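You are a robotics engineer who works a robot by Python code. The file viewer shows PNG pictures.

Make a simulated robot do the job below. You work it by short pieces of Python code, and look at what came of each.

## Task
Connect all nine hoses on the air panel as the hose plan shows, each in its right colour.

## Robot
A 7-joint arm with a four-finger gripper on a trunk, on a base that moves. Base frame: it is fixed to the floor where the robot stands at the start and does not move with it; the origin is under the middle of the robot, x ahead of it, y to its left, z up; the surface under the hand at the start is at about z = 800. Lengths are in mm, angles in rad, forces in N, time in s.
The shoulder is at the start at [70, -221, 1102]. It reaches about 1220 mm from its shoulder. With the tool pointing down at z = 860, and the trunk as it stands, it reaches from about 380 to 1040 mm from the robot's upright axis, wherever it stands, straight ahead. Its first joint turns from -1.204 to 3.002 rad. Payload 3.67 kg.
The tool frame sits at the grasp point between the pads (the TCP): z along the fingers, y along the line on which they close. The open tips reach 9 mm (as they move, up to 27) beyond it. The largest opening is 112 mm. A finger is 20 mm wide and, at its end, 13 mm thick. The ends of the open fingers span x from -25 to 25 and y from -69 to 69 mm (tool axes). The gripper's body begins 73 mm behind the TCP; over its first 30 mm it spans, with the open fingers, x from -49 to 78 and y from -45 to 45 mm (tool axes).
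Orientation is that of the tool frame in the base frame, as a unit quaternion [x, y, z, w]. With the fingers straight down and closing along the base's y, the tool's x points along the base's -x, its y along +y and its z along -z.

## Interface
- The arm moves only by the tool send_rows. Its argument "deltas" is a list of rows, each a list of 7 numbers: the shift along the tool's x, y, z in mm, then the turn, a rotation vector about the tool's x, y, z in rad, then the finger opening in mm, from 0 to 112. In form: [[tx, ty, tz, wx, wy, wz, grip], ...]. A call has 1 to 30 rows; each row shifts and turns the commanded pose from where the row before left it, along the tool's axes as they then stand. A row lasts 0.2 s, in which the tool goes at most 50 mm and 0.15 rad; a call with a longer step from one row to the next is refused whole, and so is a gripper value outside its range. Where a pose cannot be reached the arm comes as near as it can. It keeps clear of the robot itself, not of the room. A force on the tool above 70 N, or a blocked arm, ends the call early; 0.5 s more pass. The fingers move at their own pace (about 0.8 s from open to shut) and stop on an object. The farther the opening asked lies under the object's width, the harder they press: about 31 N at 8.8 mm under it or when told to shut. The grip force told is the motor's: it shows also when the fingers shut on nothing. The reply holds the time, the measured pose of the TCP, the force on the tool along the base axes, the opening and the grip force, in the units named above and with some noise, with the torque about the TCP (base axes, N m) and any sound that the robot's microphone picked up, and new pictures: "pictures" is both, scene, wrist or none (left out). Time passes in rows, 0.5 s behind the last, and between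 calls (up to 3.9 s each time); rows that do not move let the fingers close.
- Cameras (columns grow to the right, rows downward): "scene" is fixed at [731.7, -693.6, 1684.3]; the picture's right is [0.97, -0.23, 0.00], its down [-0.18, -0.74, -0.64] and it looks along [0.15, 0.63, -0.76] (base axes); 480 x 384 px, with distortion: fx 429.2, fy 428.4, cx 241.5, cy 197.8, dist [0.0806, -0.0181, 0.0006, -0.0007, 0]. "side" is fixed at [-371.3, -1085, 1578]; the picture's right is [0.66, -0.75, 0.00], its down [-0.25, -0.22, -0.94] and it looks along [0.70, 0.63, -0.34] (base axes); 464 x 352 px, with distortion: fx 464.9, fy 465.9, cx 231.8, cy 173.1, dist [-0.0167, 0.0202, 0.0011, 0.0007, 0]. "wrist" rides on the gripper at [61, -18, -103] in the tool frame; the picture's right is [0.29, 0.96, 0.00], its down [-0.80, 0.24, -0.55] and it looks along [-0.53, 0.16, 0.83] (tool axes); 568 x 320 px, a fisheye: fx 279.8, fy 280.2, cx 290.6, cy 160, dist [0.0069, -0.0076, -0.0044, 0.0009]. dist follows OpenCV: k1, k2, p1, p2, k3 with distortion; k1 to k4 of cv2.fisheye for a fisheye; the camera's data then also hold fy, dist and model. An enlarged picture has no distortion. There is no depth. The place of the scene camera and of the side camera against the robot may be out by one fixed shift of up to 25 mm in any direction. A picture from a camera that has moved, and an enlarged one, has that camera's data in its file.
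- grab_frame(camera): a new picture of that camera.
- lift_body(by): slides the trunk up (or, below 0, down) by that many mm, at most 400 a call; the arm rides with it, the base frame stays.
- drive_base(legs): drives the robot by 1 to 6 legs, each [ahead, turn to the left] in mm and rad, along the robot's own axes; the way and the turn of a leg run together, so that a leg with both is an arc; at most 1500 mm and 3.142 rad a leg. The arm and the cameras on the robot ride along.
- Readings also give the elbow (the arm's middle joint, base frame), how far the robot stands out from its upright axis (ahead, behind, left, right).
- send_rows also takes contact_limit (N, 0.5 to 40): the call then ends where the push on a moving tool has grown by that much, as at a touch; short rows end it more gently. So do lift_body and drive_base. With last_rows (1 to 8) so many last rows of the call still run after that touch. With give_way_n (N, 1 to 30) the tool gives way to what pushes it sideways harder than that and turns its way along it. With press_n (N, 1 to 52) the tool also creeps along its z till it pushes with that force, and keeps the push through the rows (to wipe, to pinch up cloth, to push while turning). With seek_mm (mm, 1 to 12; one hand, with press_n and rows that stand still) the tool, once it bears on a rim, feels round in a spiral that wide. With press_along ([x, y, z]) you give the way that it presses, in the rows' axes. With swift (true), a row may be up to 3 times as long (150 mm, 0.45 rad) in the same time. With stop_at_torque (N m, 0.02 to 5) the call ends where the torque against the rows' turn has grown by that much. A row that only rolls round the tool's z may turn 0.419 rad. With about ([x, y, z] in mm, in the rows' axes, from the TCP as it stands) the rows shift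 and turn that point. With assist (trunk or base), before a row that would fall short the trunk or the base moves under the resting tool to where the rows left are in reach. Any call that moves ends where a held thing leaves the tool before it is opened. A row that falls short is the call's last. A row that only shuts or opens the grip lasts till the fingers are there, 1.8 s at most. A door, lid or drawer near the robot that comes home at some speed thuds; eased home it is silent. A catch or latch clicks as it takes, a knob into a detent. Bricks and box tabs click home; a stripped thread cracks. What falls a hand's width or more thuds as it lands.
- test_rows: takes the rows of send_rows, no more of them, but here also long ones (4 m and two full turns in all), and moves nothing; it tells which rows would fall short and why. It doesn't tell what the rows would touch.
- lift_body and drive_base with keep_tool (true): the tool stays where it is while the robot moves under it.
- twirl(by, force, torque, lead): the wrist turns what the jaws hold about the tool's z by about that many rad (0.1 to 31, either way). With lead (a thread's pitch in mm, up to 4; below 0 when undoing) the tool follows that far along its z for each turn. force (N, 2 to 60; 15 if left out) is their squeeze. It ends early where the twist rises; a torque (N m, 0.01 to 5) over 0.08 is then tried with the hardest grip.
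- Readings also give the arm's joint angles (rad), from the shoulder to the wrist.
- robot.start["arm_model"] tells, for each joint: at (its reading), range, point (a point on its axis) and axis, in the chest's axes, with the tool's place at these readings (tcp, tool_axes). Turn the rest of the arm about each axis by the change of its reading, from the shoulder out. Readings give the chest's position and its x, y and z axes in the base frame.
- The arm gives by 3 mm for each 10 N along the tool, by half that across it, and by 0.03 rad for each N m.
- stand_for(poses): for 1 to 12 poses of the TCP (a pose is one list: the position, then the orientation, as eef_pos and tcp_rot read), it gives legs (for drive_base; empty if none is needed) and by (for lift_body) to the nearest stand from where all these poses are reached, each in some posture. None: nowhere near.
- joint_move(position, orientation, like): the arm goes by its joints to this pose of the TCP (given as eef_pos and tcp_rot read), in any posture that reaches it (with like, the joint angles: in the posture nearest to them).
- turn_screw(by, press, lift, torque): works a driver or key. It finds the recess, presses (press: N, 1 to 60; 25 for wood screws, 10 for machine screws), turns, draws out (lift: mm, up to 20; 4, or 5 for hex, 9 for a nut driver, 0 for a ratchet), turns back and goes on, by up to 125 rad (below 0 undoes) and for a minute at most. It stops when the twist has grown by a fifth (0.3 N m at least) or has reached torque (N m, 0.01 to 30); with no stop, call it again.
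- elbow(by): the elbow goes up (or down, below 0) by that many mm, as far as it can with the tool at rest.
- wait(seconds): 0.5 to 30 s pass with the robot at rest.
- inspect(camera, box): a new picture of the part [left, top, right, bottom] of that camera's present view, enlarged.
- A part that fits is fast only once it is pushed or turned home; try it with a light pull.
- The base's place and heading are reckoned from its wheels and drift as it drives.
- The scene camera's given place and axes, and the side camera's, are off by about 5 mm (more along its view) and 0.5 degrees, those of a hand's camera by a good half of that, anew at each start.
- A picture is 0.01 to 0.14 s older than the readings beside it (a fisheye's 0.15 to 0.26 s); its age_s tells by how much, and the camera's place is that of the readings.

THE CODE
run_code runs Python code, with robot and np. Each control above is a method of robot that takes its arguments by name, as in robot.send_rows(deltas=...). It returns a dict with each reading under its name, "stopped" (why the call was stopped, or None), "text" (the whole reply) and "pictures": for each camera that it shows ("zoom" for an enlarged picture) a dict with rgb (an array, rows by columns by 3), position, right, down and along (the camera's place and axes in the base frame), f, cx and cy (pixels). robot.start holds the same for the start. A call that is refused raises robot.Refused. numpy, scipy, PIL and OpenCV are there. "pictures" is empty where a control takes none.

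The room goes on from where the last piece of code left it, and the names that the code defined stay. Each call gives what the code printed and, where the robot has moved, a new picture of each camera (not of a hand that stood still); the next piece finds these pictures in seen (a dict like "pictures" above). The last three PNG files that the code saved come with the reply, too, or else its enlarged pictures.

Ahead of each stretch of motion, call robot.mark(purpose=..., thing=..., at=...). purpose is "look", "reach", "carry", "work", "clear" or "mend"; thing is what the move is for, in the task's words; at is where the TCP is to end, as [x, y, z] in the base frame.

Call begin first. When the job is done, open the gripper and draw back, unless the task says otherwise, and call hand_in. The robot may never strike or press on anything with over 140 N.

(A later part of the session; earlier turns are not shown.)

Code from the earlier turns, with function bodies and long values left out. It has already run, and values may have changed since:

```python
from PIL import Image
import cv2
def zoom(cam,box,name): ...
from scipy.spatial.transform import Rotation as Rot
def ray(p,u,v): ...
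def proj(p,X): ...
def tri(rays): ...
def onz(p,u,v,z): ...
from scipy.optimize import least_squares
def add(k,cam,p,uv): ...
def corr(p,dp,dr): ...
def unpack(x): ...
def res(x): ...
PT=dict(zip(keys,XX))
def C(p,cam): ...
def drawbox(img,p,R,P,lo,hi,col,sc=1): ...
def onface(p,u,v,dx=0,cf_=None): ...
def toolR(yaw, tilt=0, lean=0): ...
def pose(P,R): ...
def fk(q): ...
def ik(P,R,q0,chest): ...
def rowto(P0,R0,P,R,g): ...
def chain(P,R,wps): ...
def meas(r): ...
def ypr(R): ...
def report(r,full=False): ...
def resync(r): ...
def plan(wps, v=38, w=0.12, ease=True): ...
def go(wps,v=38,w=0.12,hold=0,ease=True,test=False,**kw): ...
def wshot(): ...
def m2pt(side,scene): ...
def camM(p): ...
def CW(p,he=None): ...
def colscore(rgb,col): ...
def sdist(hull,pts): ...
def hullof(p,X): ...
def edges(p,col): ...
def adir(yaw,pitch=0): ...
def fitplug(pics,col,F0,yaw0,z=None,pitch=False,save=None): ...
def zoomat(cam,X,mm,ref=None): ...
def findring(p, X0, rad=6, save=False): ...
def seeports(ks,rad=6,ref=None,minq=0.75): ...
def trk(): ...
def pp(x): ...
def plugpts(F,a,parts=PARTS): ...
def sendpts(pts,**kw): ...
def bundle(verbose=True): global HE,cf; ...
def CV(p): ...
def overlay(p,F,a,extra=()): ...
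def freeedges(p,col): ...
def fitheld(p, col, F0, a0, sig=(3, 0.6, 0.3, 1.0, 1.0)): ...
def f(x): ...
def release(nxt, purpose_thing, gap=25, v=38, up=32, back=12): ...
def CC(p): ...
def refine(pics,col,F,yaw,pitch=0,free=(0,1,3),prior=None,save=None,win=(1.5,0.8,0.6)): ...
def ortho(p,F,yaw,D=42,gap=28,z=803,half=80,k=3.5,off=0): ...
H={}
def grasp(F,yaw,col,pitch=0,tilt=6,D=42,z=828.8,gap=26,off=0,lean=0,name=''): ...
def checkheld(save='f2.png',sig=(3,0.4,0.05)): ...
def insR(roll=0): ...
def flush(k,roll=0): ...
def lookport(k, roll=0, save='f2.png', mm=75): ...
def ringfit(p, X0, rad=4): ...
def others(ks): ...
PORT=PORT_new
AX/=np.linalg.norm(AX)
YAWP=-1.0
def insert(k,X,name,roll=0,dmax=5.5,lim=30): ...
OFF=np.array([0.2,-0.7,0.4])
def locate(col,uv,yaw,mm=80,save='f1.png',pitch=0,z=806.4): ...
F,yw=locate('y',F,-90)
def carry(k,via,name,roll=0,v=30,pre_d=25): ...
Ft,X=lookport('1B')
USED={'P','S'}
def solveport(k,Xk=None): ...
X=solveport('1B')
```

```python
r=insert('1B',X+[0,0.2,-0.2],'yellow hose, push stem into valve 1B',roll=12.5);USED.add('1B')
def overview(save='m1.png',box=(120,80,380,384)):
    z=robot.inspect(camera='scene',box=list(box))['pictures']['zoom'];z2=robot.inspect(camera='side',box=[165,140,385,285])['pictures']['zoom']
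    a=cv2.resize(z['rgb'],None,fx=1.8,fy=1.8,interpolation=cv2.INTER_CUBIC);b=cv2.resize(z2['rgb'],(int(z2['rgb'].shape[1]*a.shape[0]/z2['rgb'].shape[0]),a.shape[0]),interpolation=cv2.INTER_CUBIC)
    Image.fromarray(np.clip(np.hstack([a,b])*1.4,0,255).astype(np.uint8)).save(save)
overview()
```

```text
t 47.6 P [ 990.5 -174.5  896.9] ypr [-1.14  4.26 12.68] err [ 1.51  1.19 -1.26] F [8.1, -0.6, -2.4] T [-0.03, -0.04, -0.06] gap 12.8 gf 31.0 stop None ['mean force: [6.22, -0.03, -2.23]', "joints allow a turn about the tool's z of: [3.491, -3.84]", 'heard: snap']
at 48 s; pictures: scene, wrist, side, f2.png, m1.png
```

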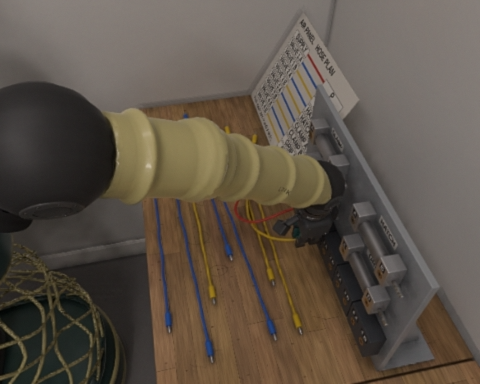

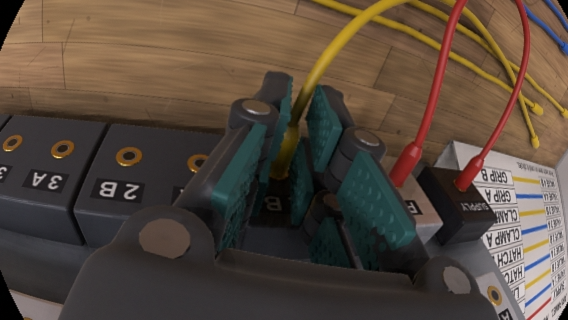

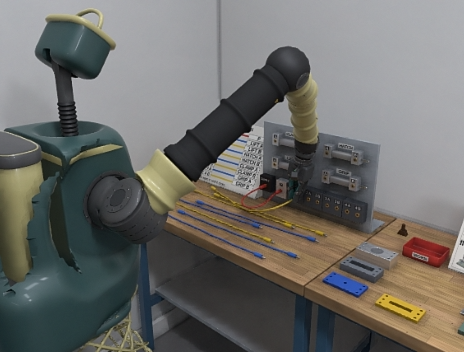

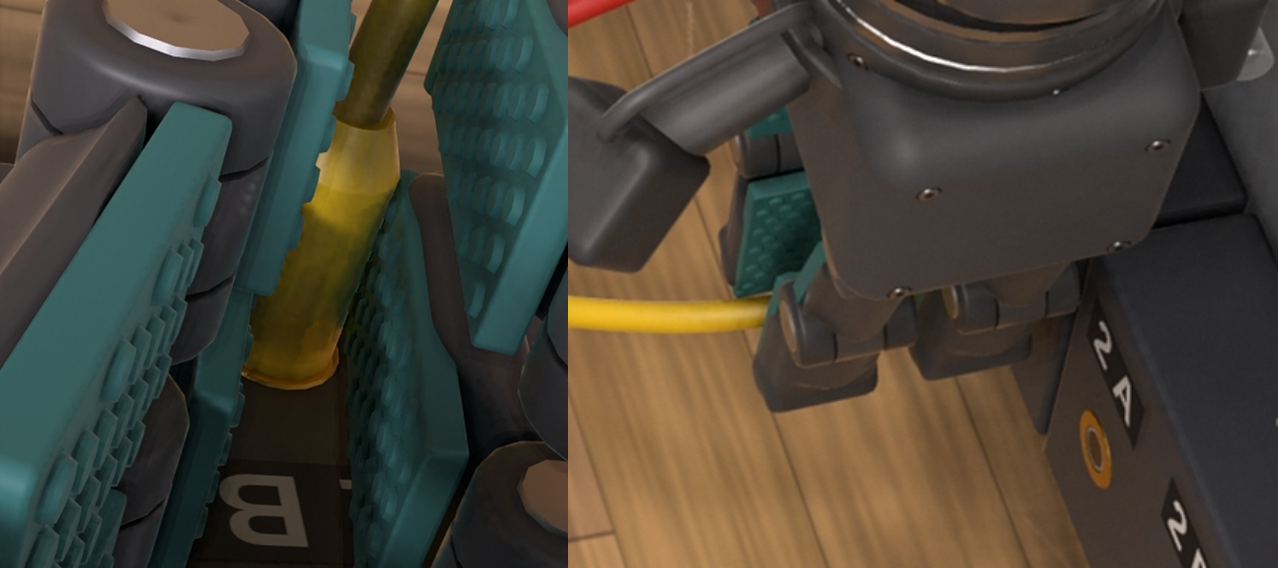

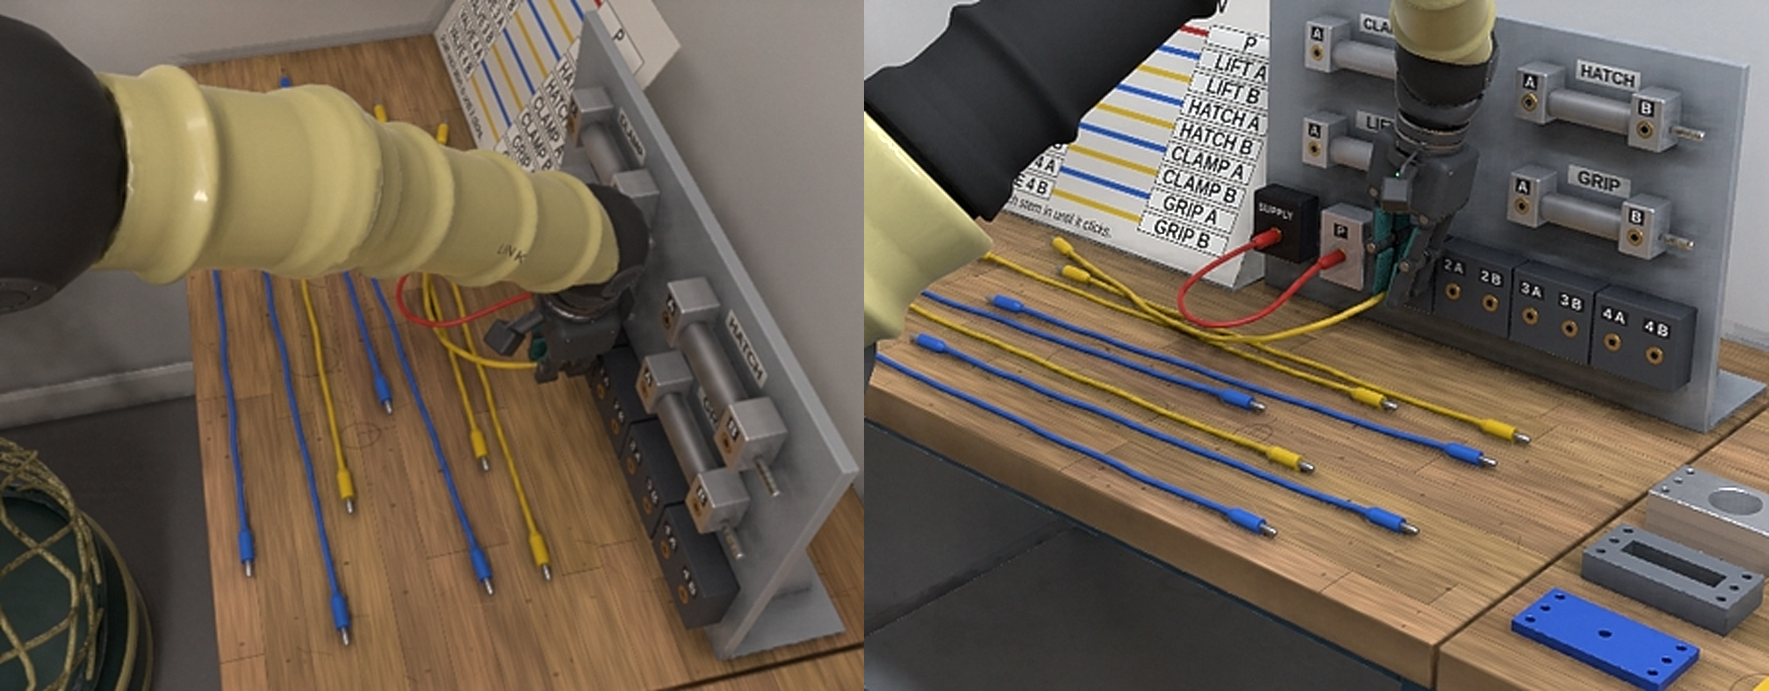

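```python
def locate_scene(col,Xg,yaw,save=None):
    q=C(zoomat('scene',np.array(Xg)-adir(yaw)*12,90),'scene')
    F,yw,_,e,n=fitplug([q],col,np.array(Xg,float),yaw,z=806.4,save=save);print('scene plug',F,round(yw,1),round(e,2),n);return F,yw
NEAR={}
for i,col in((5,'y'),(3,'b'),(4,'b'),(6,'y'),(2,'y'),(1,'b'),(0,'b')): NEAR[i]=locate_scene(col,PT['t%d'%i]+[0,15,0],-89)
F,yw=NEAR[5]
def hover(F,yw,z=868,D=42): return np.append((F-adir(yw)*D)[:2],z)
r=release([((935,-190,925),(-45,5,4),26),(hover(F,yw,900,30),(yw+5,6,0),26),(hover(F,yw,872,30),(yw,6,0),26)],'yellow hose at 1B, on to the next yellow plug',v=32,back=16)
F,yw=locate('y',F,yw)
Image.fromarray(ortho(CC(zoomat('wrist',F-adir(yw)*25,170,wshot())),F,yw,D=42,gap=26)).save('m1.png')
```

```text
scene plug [ 907.12 -219.04  806.4 ] -90.8 0.17 268
scene plug [ 827.84 -133.21  806.4 ] -87.0 0.14 243
scene plug [ 875.42 -339.57  806.4 ] -86.1 0.18 305
scene plug [ 931.25 -338.97  806.4 ] -90.9 0.29 307
scene plug [ 768.55 -232.52  806.4 ] -90.4 0.17 273
scene plug [ 741.14 -353.8   806.4 ] -88.2 0.2 315
scene plug [ 666.72 -273.11  806.4 ] -91.1 0.19 284
t 52.2 P [ 906.4 -186.8  871. ] ypr [-90.81   5.92   0.12] err [-1.13  2.25 -1.  ] F [-0.3, -0.2, 0.0] T [0.0, 0.01, -0.02] gap 24.8 gf 0.0 stop None ["joints allow a turn about the tool's z of: [0.349, -5.585]"]
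refined [ 907.4  -221.57  806.4   -91.08    0.  ] res 0.063 [161]
at 52 s; pictures: scene, wrist, side, f1.png, m1.png
```

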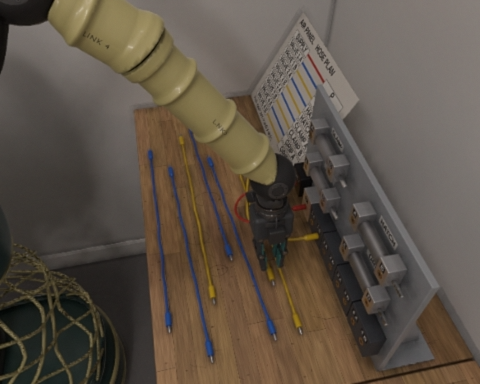

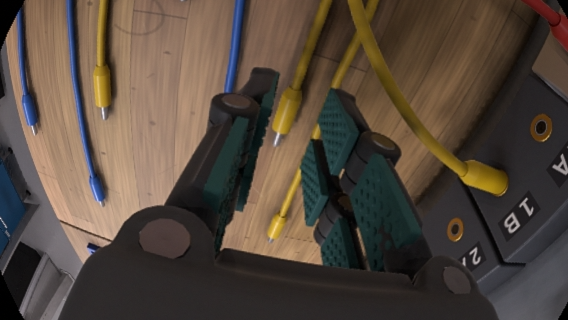

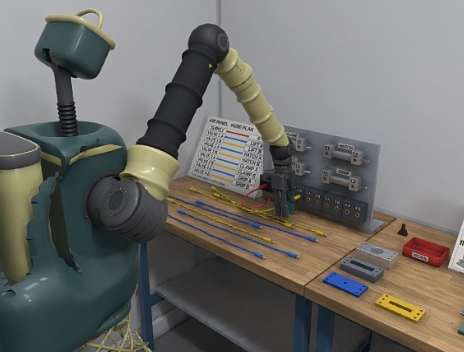

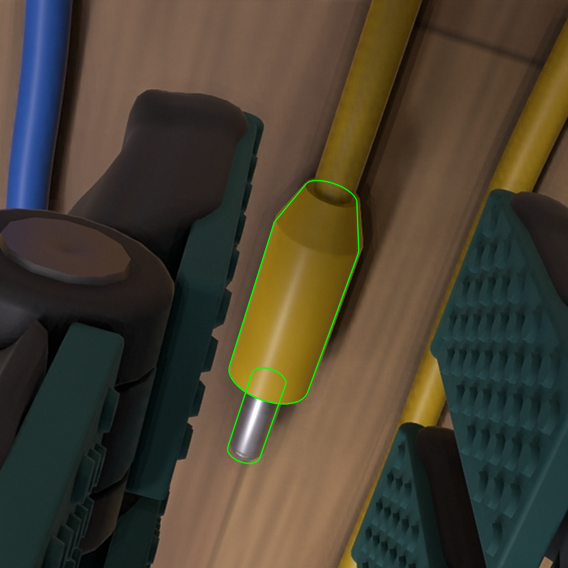

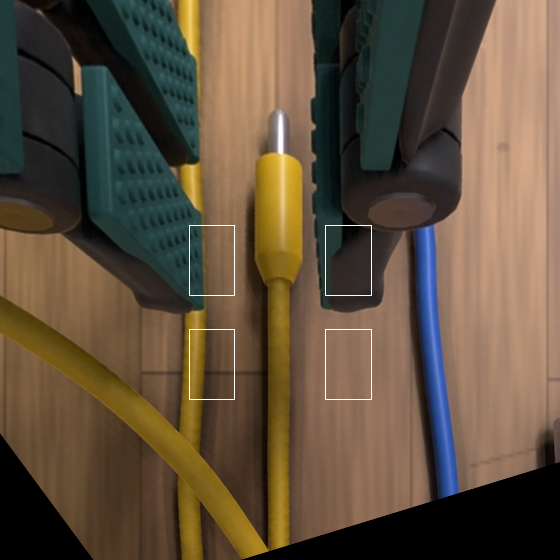

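```python
r=grasp(F,yw,'y',tilt=6,D=42.3,z=828.8,gap=22,off=-3.2,name='yellow hose for valve 2B, first plug')
Ft,q=checkheld()
```

```text
t 55.0 P [ 905.  -177.2  828.6] ypr [-91.3    5.84  -0.1 ] err [ 0.    2.02 -0.2 ] F [-0.6, 1.2, 3.0] T [-0.02, 0.02, 0.0] gap 13.0 gf 30.8 stop None ['mean force: [-0.54, 0.18, 3.22]', "joints allow a turn about the tool's z of: [0.524, -5.585]"]
planned Ft [-39.63   0.    27.66]
refined [ 903.76 -220.62  805.38  -91.51   -0.07] res 0.039 [63]
seen Ft [-38.78  -0.25  27.57] diff [ 0.85 -0.25 -0.09] dyaw -0.2
at 55 s; pictures: scene, wrist, side, f2.png
```

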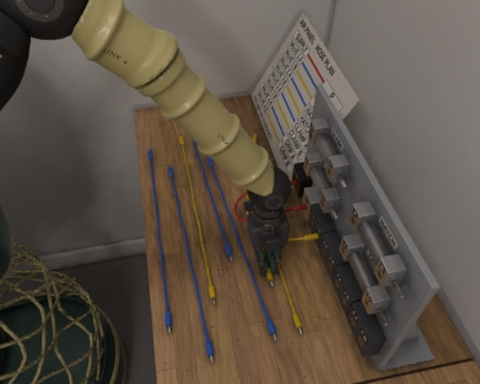

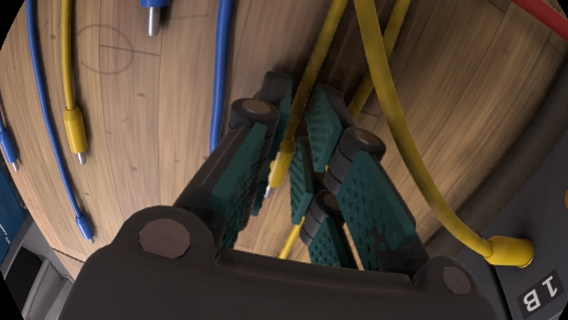

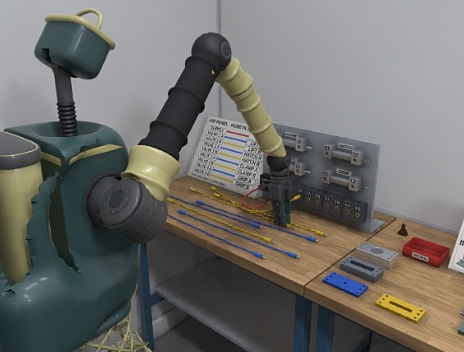

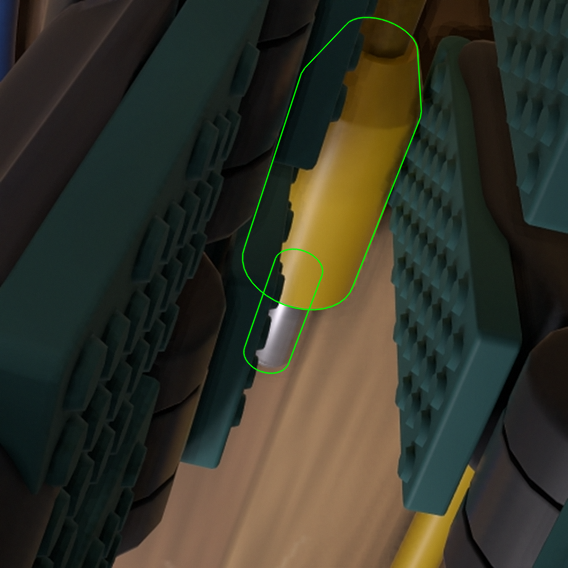

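```python
ZP=807.4;OFF=np.array([0.9,-1.7,1.1])
H['Ft']=np.array([-38.0,0,26.6])
locate.__defaults__=(80,'f1.png',0,ZP)
r=carry('2B',[((903,-192,850),(-86,6,0)),((915,-235,885),(-45,6,0))],'yellow hose, plug to valve 2B')
Ft,X=lookport('2B');X=solveport('2B')
```

```text
t 58.9 P [ 955.9 -251.4  898.1] ypr [-1.04  5.96 -0.06] err [-0.9   0.9  -0.01] F [-0.1, -0.3, 0.0] T [0.0, 0.03, -0.05] gap 13.0 gf 30.5 stop None ["joints allow a turn about the tool's z of: [3.142, -3.84]"]
refined [ 997.52 -253.61  875.64   -1.43    0.01] res 0.051 [44]
seen Ft [-38.16  -0.53  26.62] diff [-0.16 -0.53  0.02] dyaw -0.35
port 2B [1022.37 -253.13  874.73] vs map+OFF [ 0.01  0.3  -0.9 ] 0.56
ports [('2B', np.float32(0.56)), ('3B', np.float32(0.83)), ('4A', np.float32(0.82)), ('4B', np.float32(0.81))] offset [-0.49 -1.62  1.39] cost 1.3
at 59 s; pictures: scene, wrist, side, f2.png
```

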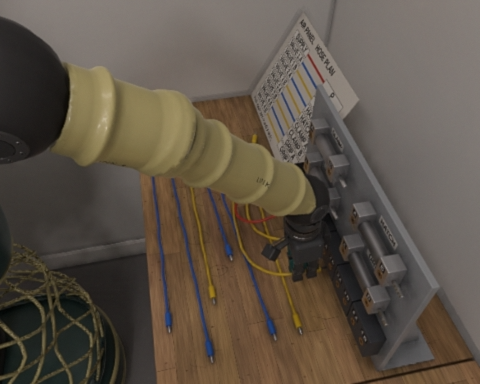

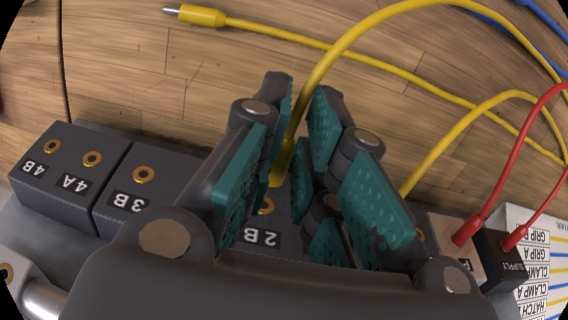

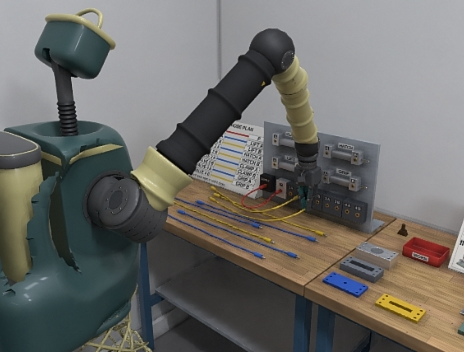

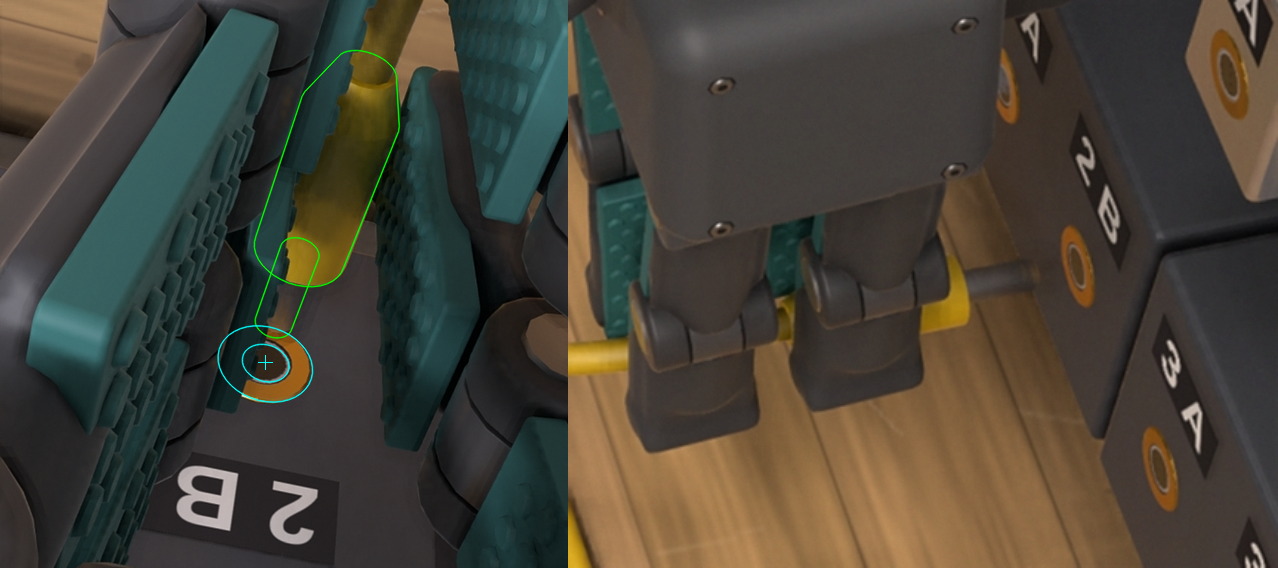

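```python
r=insert('2B',X+[0.4,0.3,-0.4],'yellow hose, push stem into valve 2B');USED.add('2B')
overview()
```

```text
t 62.2 P [ 981.9 -252.   896.8] ypr [-1.27  6.65 -0.04] err [ 3.6   0.31 -1.21] F [9.3, -2.6, 0.5] T [-0.05, -0.22, -0.11] gap 13.0 gf 30.2 stop None ['mean force: [9.05, -2.11, 0.66]', "joints allow a turn about the tool's z of: [3.316, -3.84]", 'heard: snap']
at 62 s; pictures: scene, wrist, side, f2.png, m1.png
```

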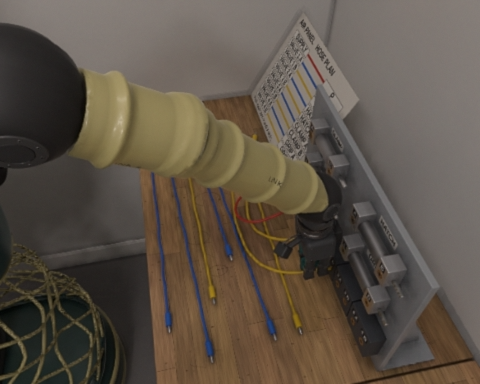

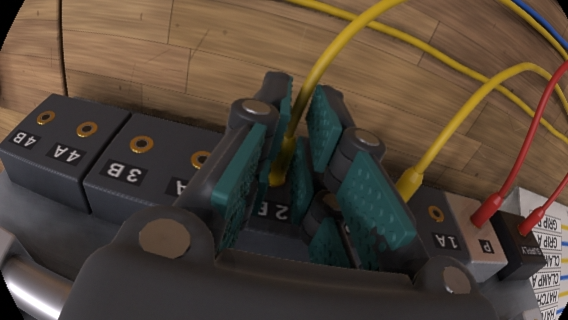

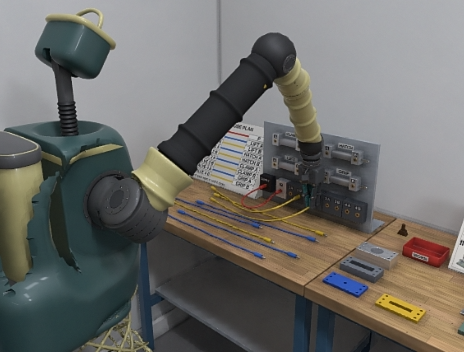

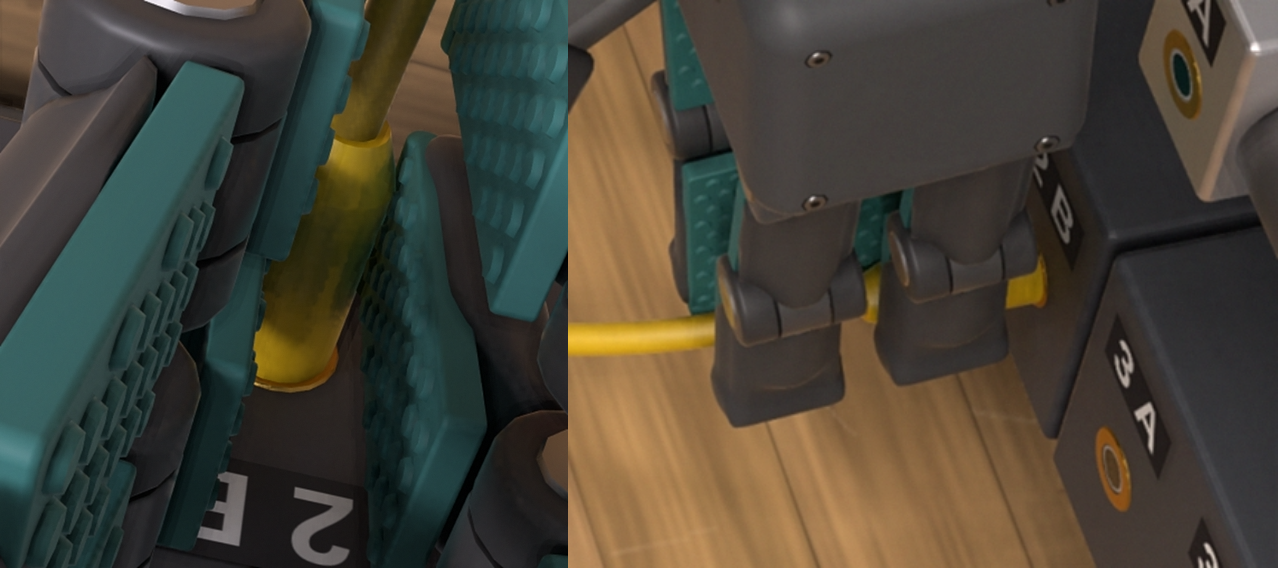

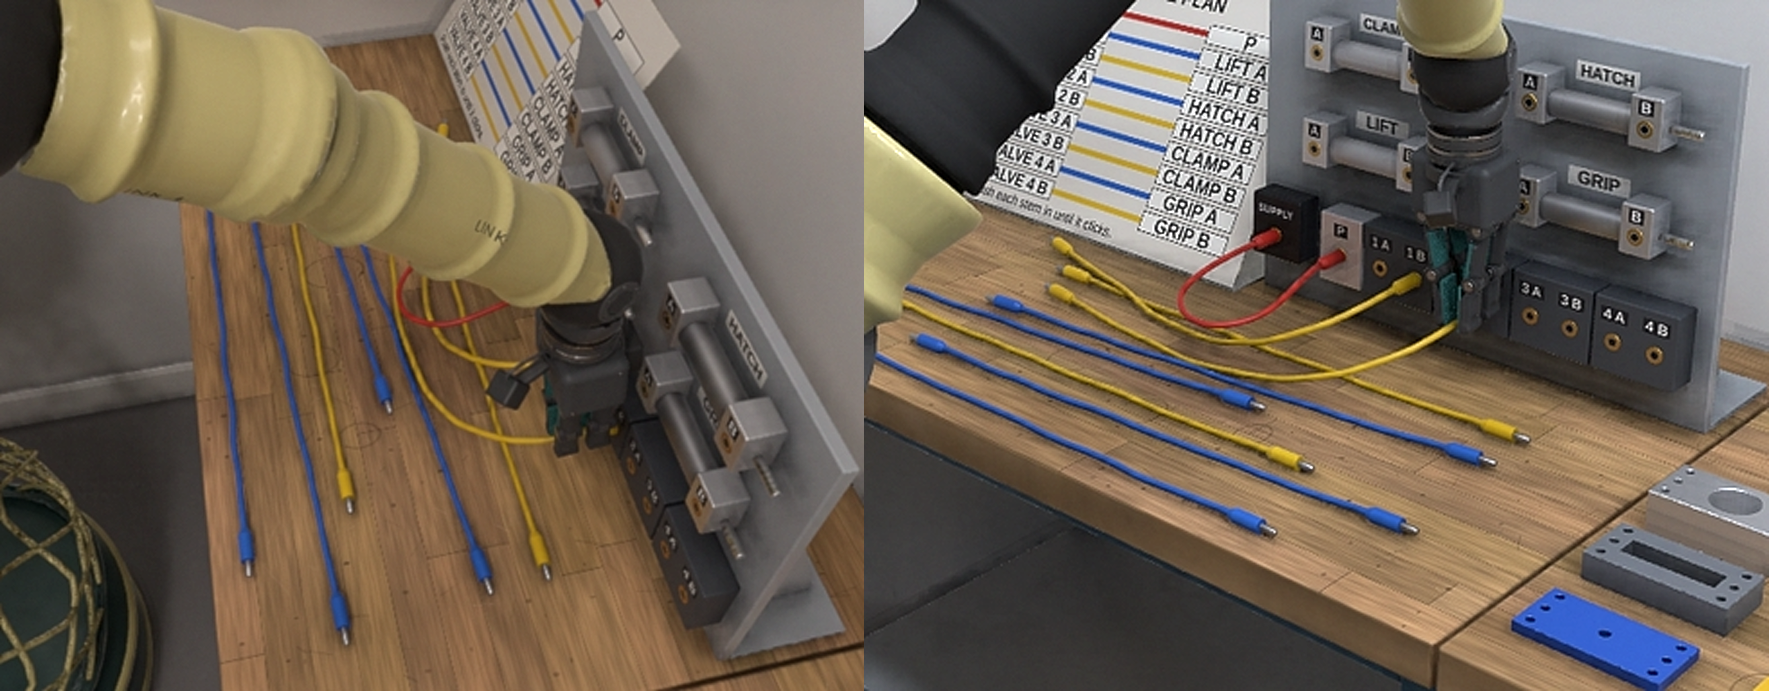

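```python
OFF=np.array([0.6,-1.8,1.1])
def showfoot(F,yw,**kw): Image.fromarray(ortho(CC(zoomat('wrist',F-adir(yw)*25,170,wshot())),F,yw,z=804,**kw)).save('m1.png')
F,yw=NEAR[3];F=F+[0,-2,0]
r=release([((905,-180,935),(-40,6,0),24),(hover(F,yw,915)+[6,-6,0],(yw+6,6,0),24),(hover(F,yw,872),(yw,6,0),24)],'yellow hose at 2B, on to a blue plug',v=36)
F,yw=locate('b',F,yw);showfoot(F,yw,gap=22)
```

```text
t 66.5 P [825.  -92.9 871.1] ypr [-87.08   5.92  -0.07] err [-0.67  0.37 -0.9 ] F [0.4, 0.3, 0.2] T [-0.01, 0.03, 0.0] gap 24.7 gf 0.1 stop None ["joints allow a turn about the tool's z of: [0.0, -5.76]"]
refined [ 829.81 -133.53  807.4   -87.27    0.  ] res 0.063 [135]
at 66 s; pictures: scene, wrist, side, f1.png, m1.png
```

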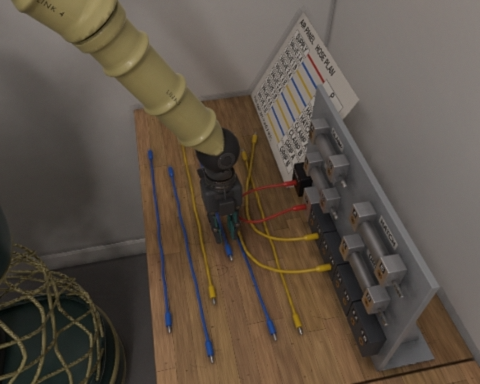

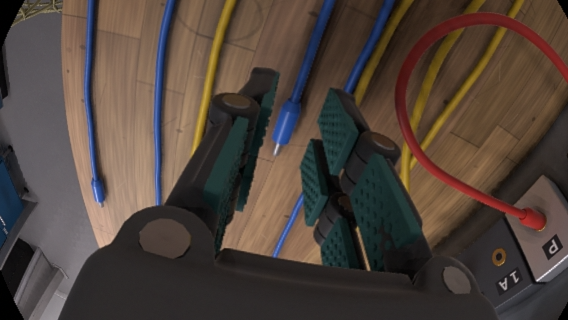

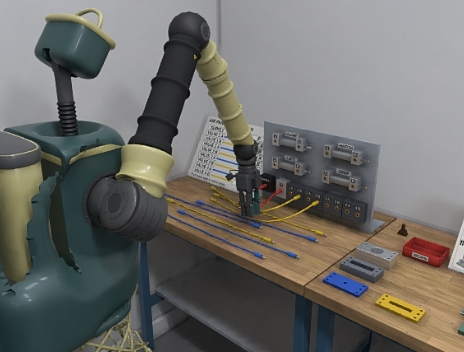

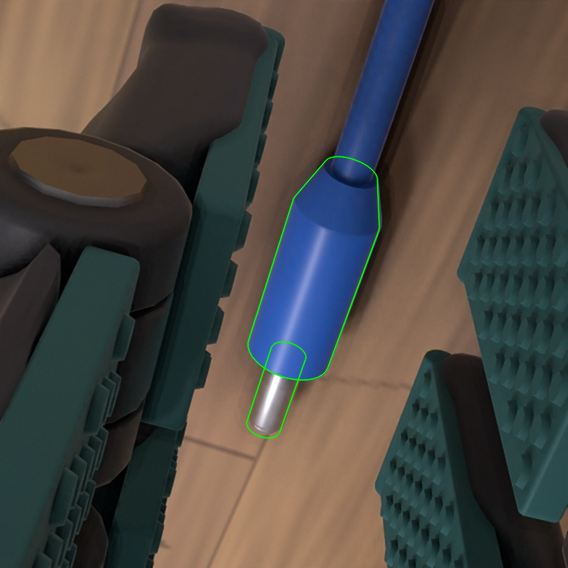

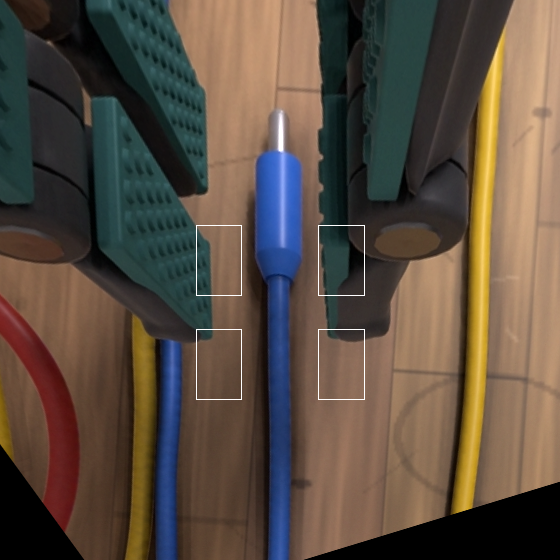

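```python
r=grasp(F,yw,'b',tilt=6,D=42.3,z=828.9,gap=22,off=-1,name='blue hose for valve 1A, first plug')
Ft,q=checkheld()
```

```text
t 69.0 P [824.9 -90.2 829. ] ypr [-87.57   6.    -0.13] err [-1.9   1.13  0.1 ] F [-0.6, -0.7, 3.8] T [-0.03, 0.0, -0.01] gap 12.6 gf 30.7 stop None ['mean force: [-0.17, -0.04, 3.23]', "joints allow a turn about the tool's z of: [0.0, -5.76]"]
planned Ft [-39.72   0.    26.77]
refined [ 828.17 -133.46  806.43  -86.79    0.  ] res 0.039 [58]
seen Ft [-39.57  -0.4   26.75] diff [ 0.15 -0.4  -0.02] dyaw 0.77
at 69 s; pictures: scene, wrist, side, f2.png
```

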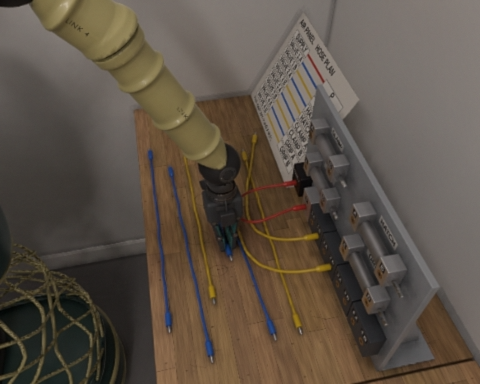

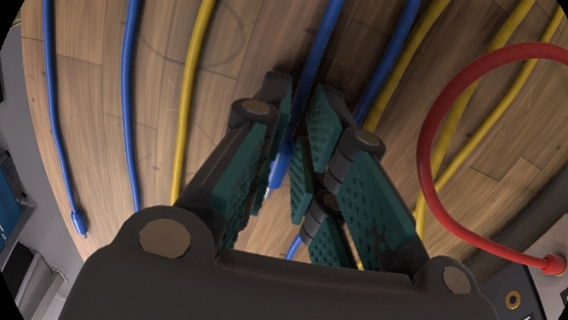

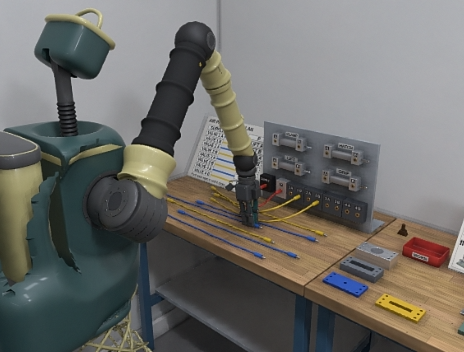

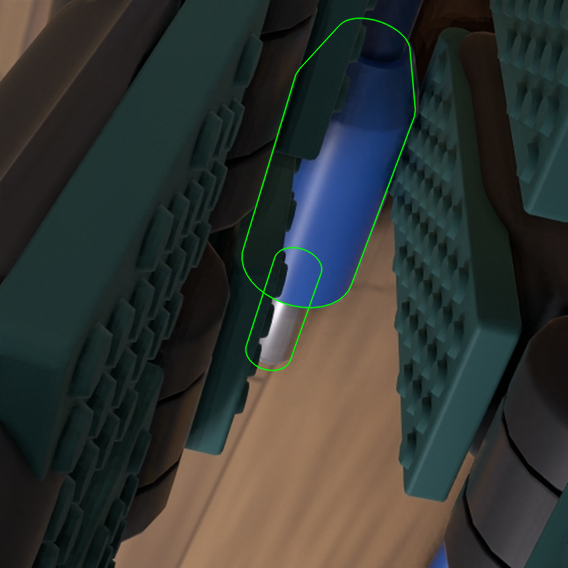

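```python
H['Ft']=np.array([Ft[0],0,Ft[2]])
r=carry('1A',[((828,-112,868),(-80,6,0)),((868,-140,915),(-35,6,0))],'blue hose, plug to valve 1A')
Ft,X=lookport('1A');X=solveport('1A')
```

```text
t 72.9 P [ 955.6 -130.5  896.8] ypr [-1.15  6.31 -0.05] err [-1.39  0.2  -1.27] F [0.5, 0.0, -0.6] T [0.02, 0.01, 0.0] gap 12.6 gf 30.0 stop None ["joints allow a turn about the tool's z of: [2.618, -4.014]"]
refined [ 999.35 -132.1   875.88   -1.26    0.38] res 0.121 [62]
seen Ft [-39.64  -0.58  26.76] diff [-0.08 -0.58  0.01] dyaw -0.17
port 1A [1024.14 -131.36  875.5 ] vs map+OFF [ 0.01  0.5  -0.1 ] 0.58
ports [('1A', np.float32(0.57)), ('2A', np.float32(0.86)), ('3A', np.float32(0.85)), ('3B', np.float32(0.84))] offset [ 0.4  -1.26  1.16] cost 0.5
at 73 s; pictures: scene, wrist, side, f2.png
```

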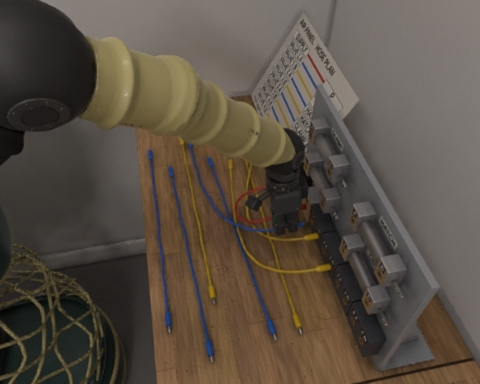

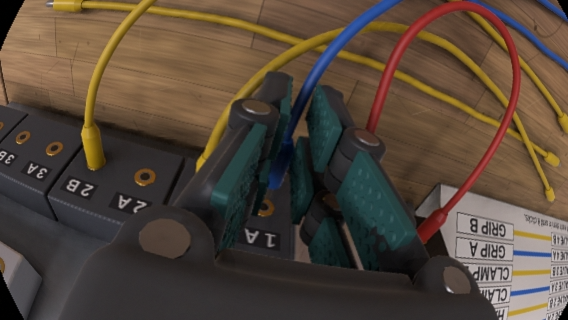

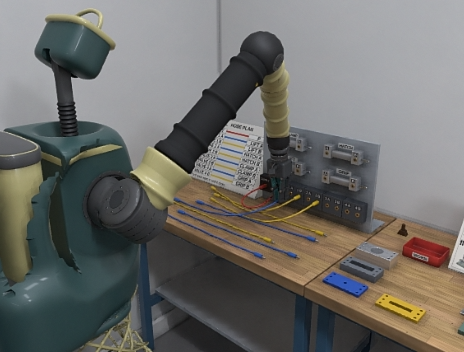

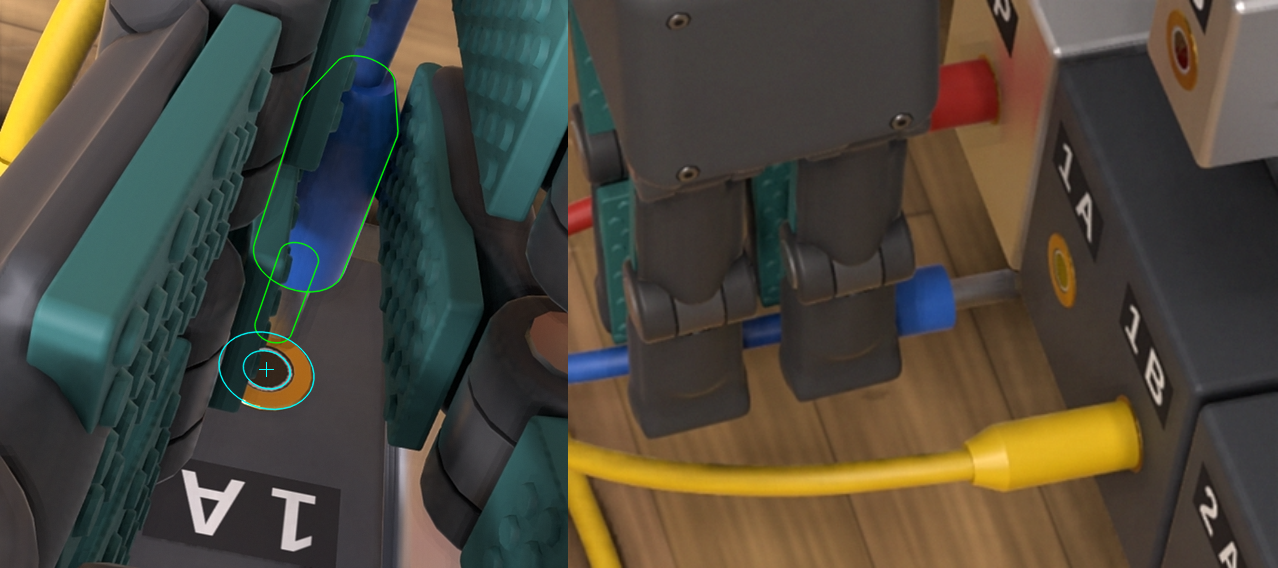

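```python
r=insert('1A',X+[0.2,0,-0.2],'blue hose, push stem into valve 1A');USED.add('1A')
overview()
```

```text
t 76.2 P [ 981.5 -130.   897.1] ypr [-1.15  6.31 -0.05] err [ 2.01  0.54 -0.84] F [4.0, -0.5, 0.1] T [0.02, -0.06, -0.01] gap 12.6 gf 30.3 stop None ['mean force: [3.93, 0.15, -0.6]', "joints allow a turn about the tool's z of: [2.793, -4.014]", 'heard: snap']
at 76 s; pictures: scene, wrist, side, f2.png, m1.png
```

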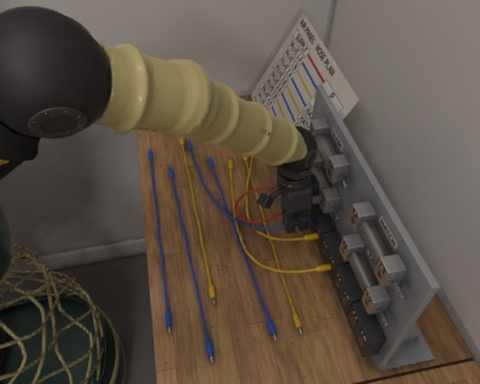

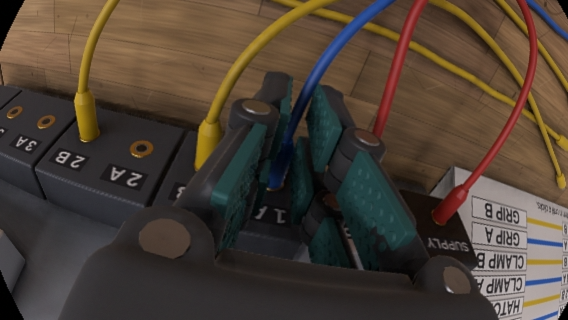

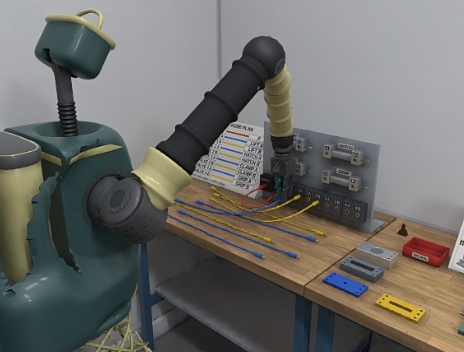

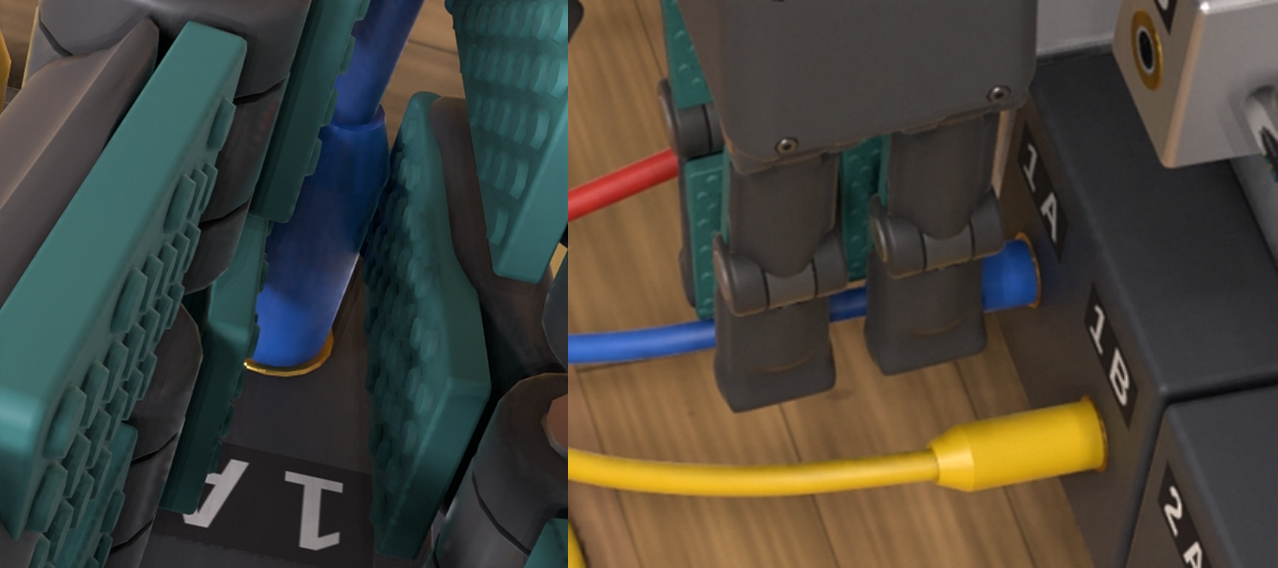

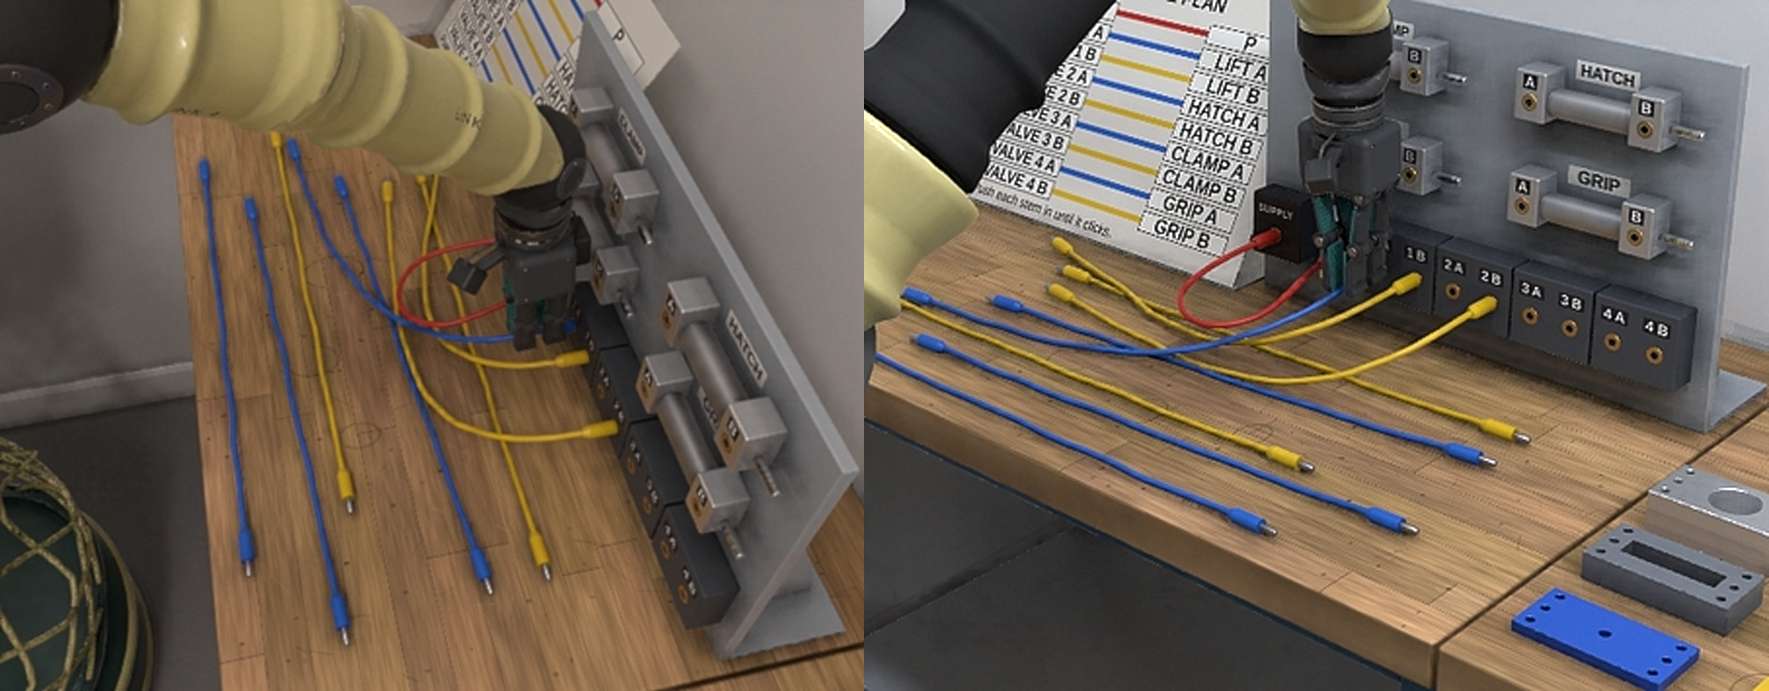

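```python
F,yw=locate_scene('b',NEAR[4][0],NEAR[4][1]);F=F+[1.5,-1,0]
r=release([((915,-215,935),(-45,6,0),24),(hover(F,yw,900)+[2,6,0],(yw+5,6,0),24),(hover(F,yw,870),(yw,6,0),24)],'blue hose at 1A, on to the next blue plug',v=36,gap=24)
F,yw=locate('b',F,yw);showfoot(F,yw,gap=24)
```

```text
scene plug [ 875.38 -339.48  806.4 ] -86.2 0.19 305
t 80.6 P [ 874.3 -297.7  868.7] ypr [-86.27   5.92   0.05] err [ 0.21  0.87 -1.3 ] F [0.0, 0.4, -0.6] T [0.02, -0.02, 0.0] gap 24.1 gf 0.1 stop None ["joints allow a turn about the tool's z of: [1.745, -5.411]"]
refined [ 873.62 -340.81  807.4   -86.38    0.  ] res 0.051 [66]
at 81 s; pictures: scene, wrist, side, f1.png, m1.png
```

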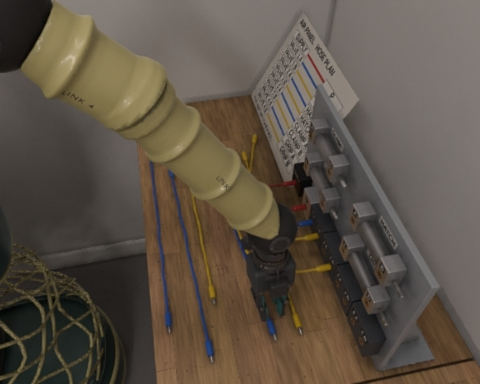

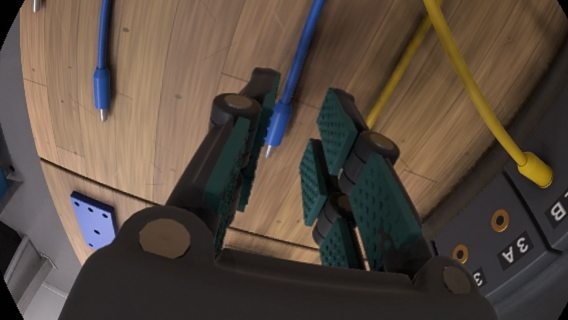

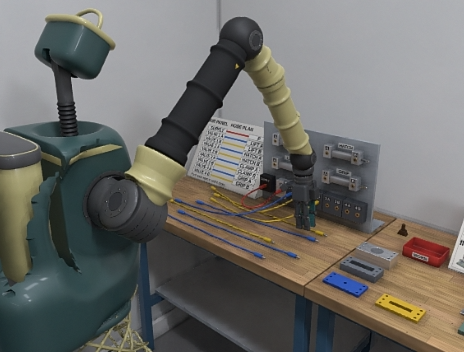

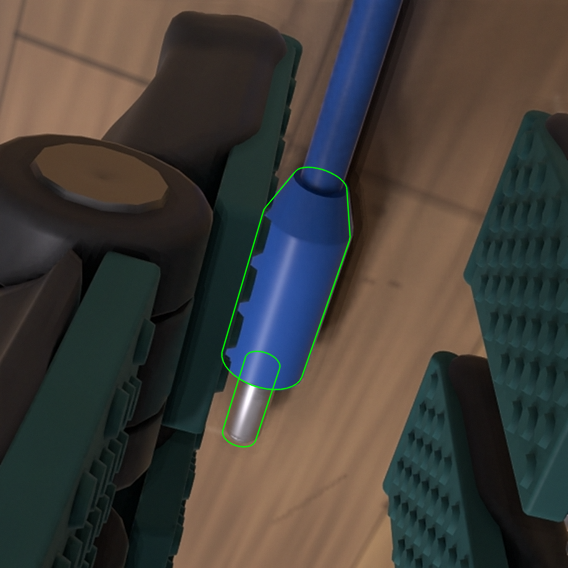

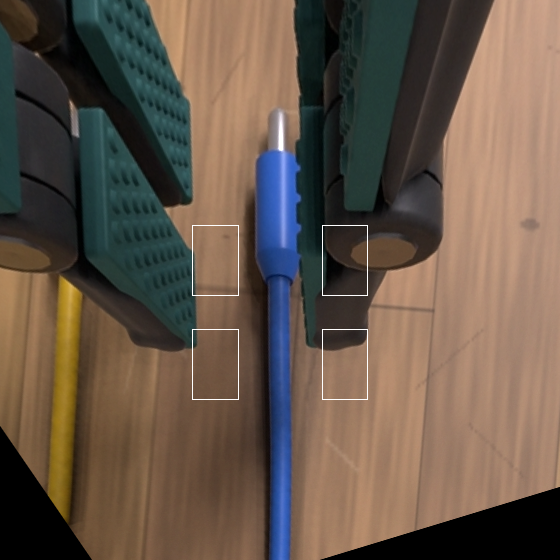

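```python
def take(F,yw,col,name,**kw):
    a=dict(tilt=6,D=42.3,z=828.9,gap=24);a.update(kw)
    r=grasp(F,yw,col,name=name,**a)
    Ft,q=checkheld('f1.png')
    fz=r['mean force'][2]
    assert 11.5<r['finger_gap']<13.6 and abs(Ft[0]-H['Ft'][0])<2 and abs(Ft[1])<1.3 and fz<7,'check the grasp'
    H['Ft']=np.array([Ft[0],0,Ft[2]])
take(F,yw,'b','blue hose for valve 2A, first plug')
r=carry('2A',[((868,-296,865),(-80,6,0)),((868,-255,912),(-48,6,0)),((905,-219,912),(-12,6,0))],'blue hose, plug to valve 2A')
Ft,X=lookport('2A');X=solveport('2A')
```

```text
t 83.2 P [ 869.8 -296.8  828.9] ypr [-86.75   5.92   0.08] err [-1.15  1.79  0.  ] F [-1.1, -0.4, 2.5] T [0.01, 0.06, -0.02] gap 13.1 gf 30.8 stop None ['mean force: [-0.52, 0.09, 2.49]', "joints allow a turn about the tool's z of: [2.094, -5.411]"]
planned Ft [-39.74   0.    26.55]
refined [ 872.67 -339.63  806.54  -86.72   -0.15] res 0.087 [55]
seen Ft [-38.57  -0.6   26.43] diff [ 1.17 -0.6  -0.12] dyaw 0.06
t 86.8 P [ 956.  -211.8  897. ] ypr [-1.13  6.19  0.29] err [-0.63  0.51 -0.9 ] F [-0.3, -0.8, -1.3] T [0.01, -0.03, -0.04] gap 13.1 gf 31.1 stop None ["joints allow a turn about the tool's z of: [3.316, -3.84]"]
refined [ 997.75 -213.58  875.75   -1.15    0.13] res 0.101 [67]
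seen Ft [-38.54  -0.49  26.42] diff [ 0.04 -0.49 -0.01] dyaw 0.07
port 2A [1022.75 -213.16  874.85] vs map+OFF [ 0.01  0.3  -0.8 ] 0.56
ports [('2A', np.float32(0.55)), ('3B', np.float32(0.84)), ('4A', np.float32(0.83)), ('4B', np.float32(0.82))] offset [-0.11 -1.6   0.9 ] cost 0.4
at 88 s; pictures: scene, wrist, side, f1.png, f2.png
```

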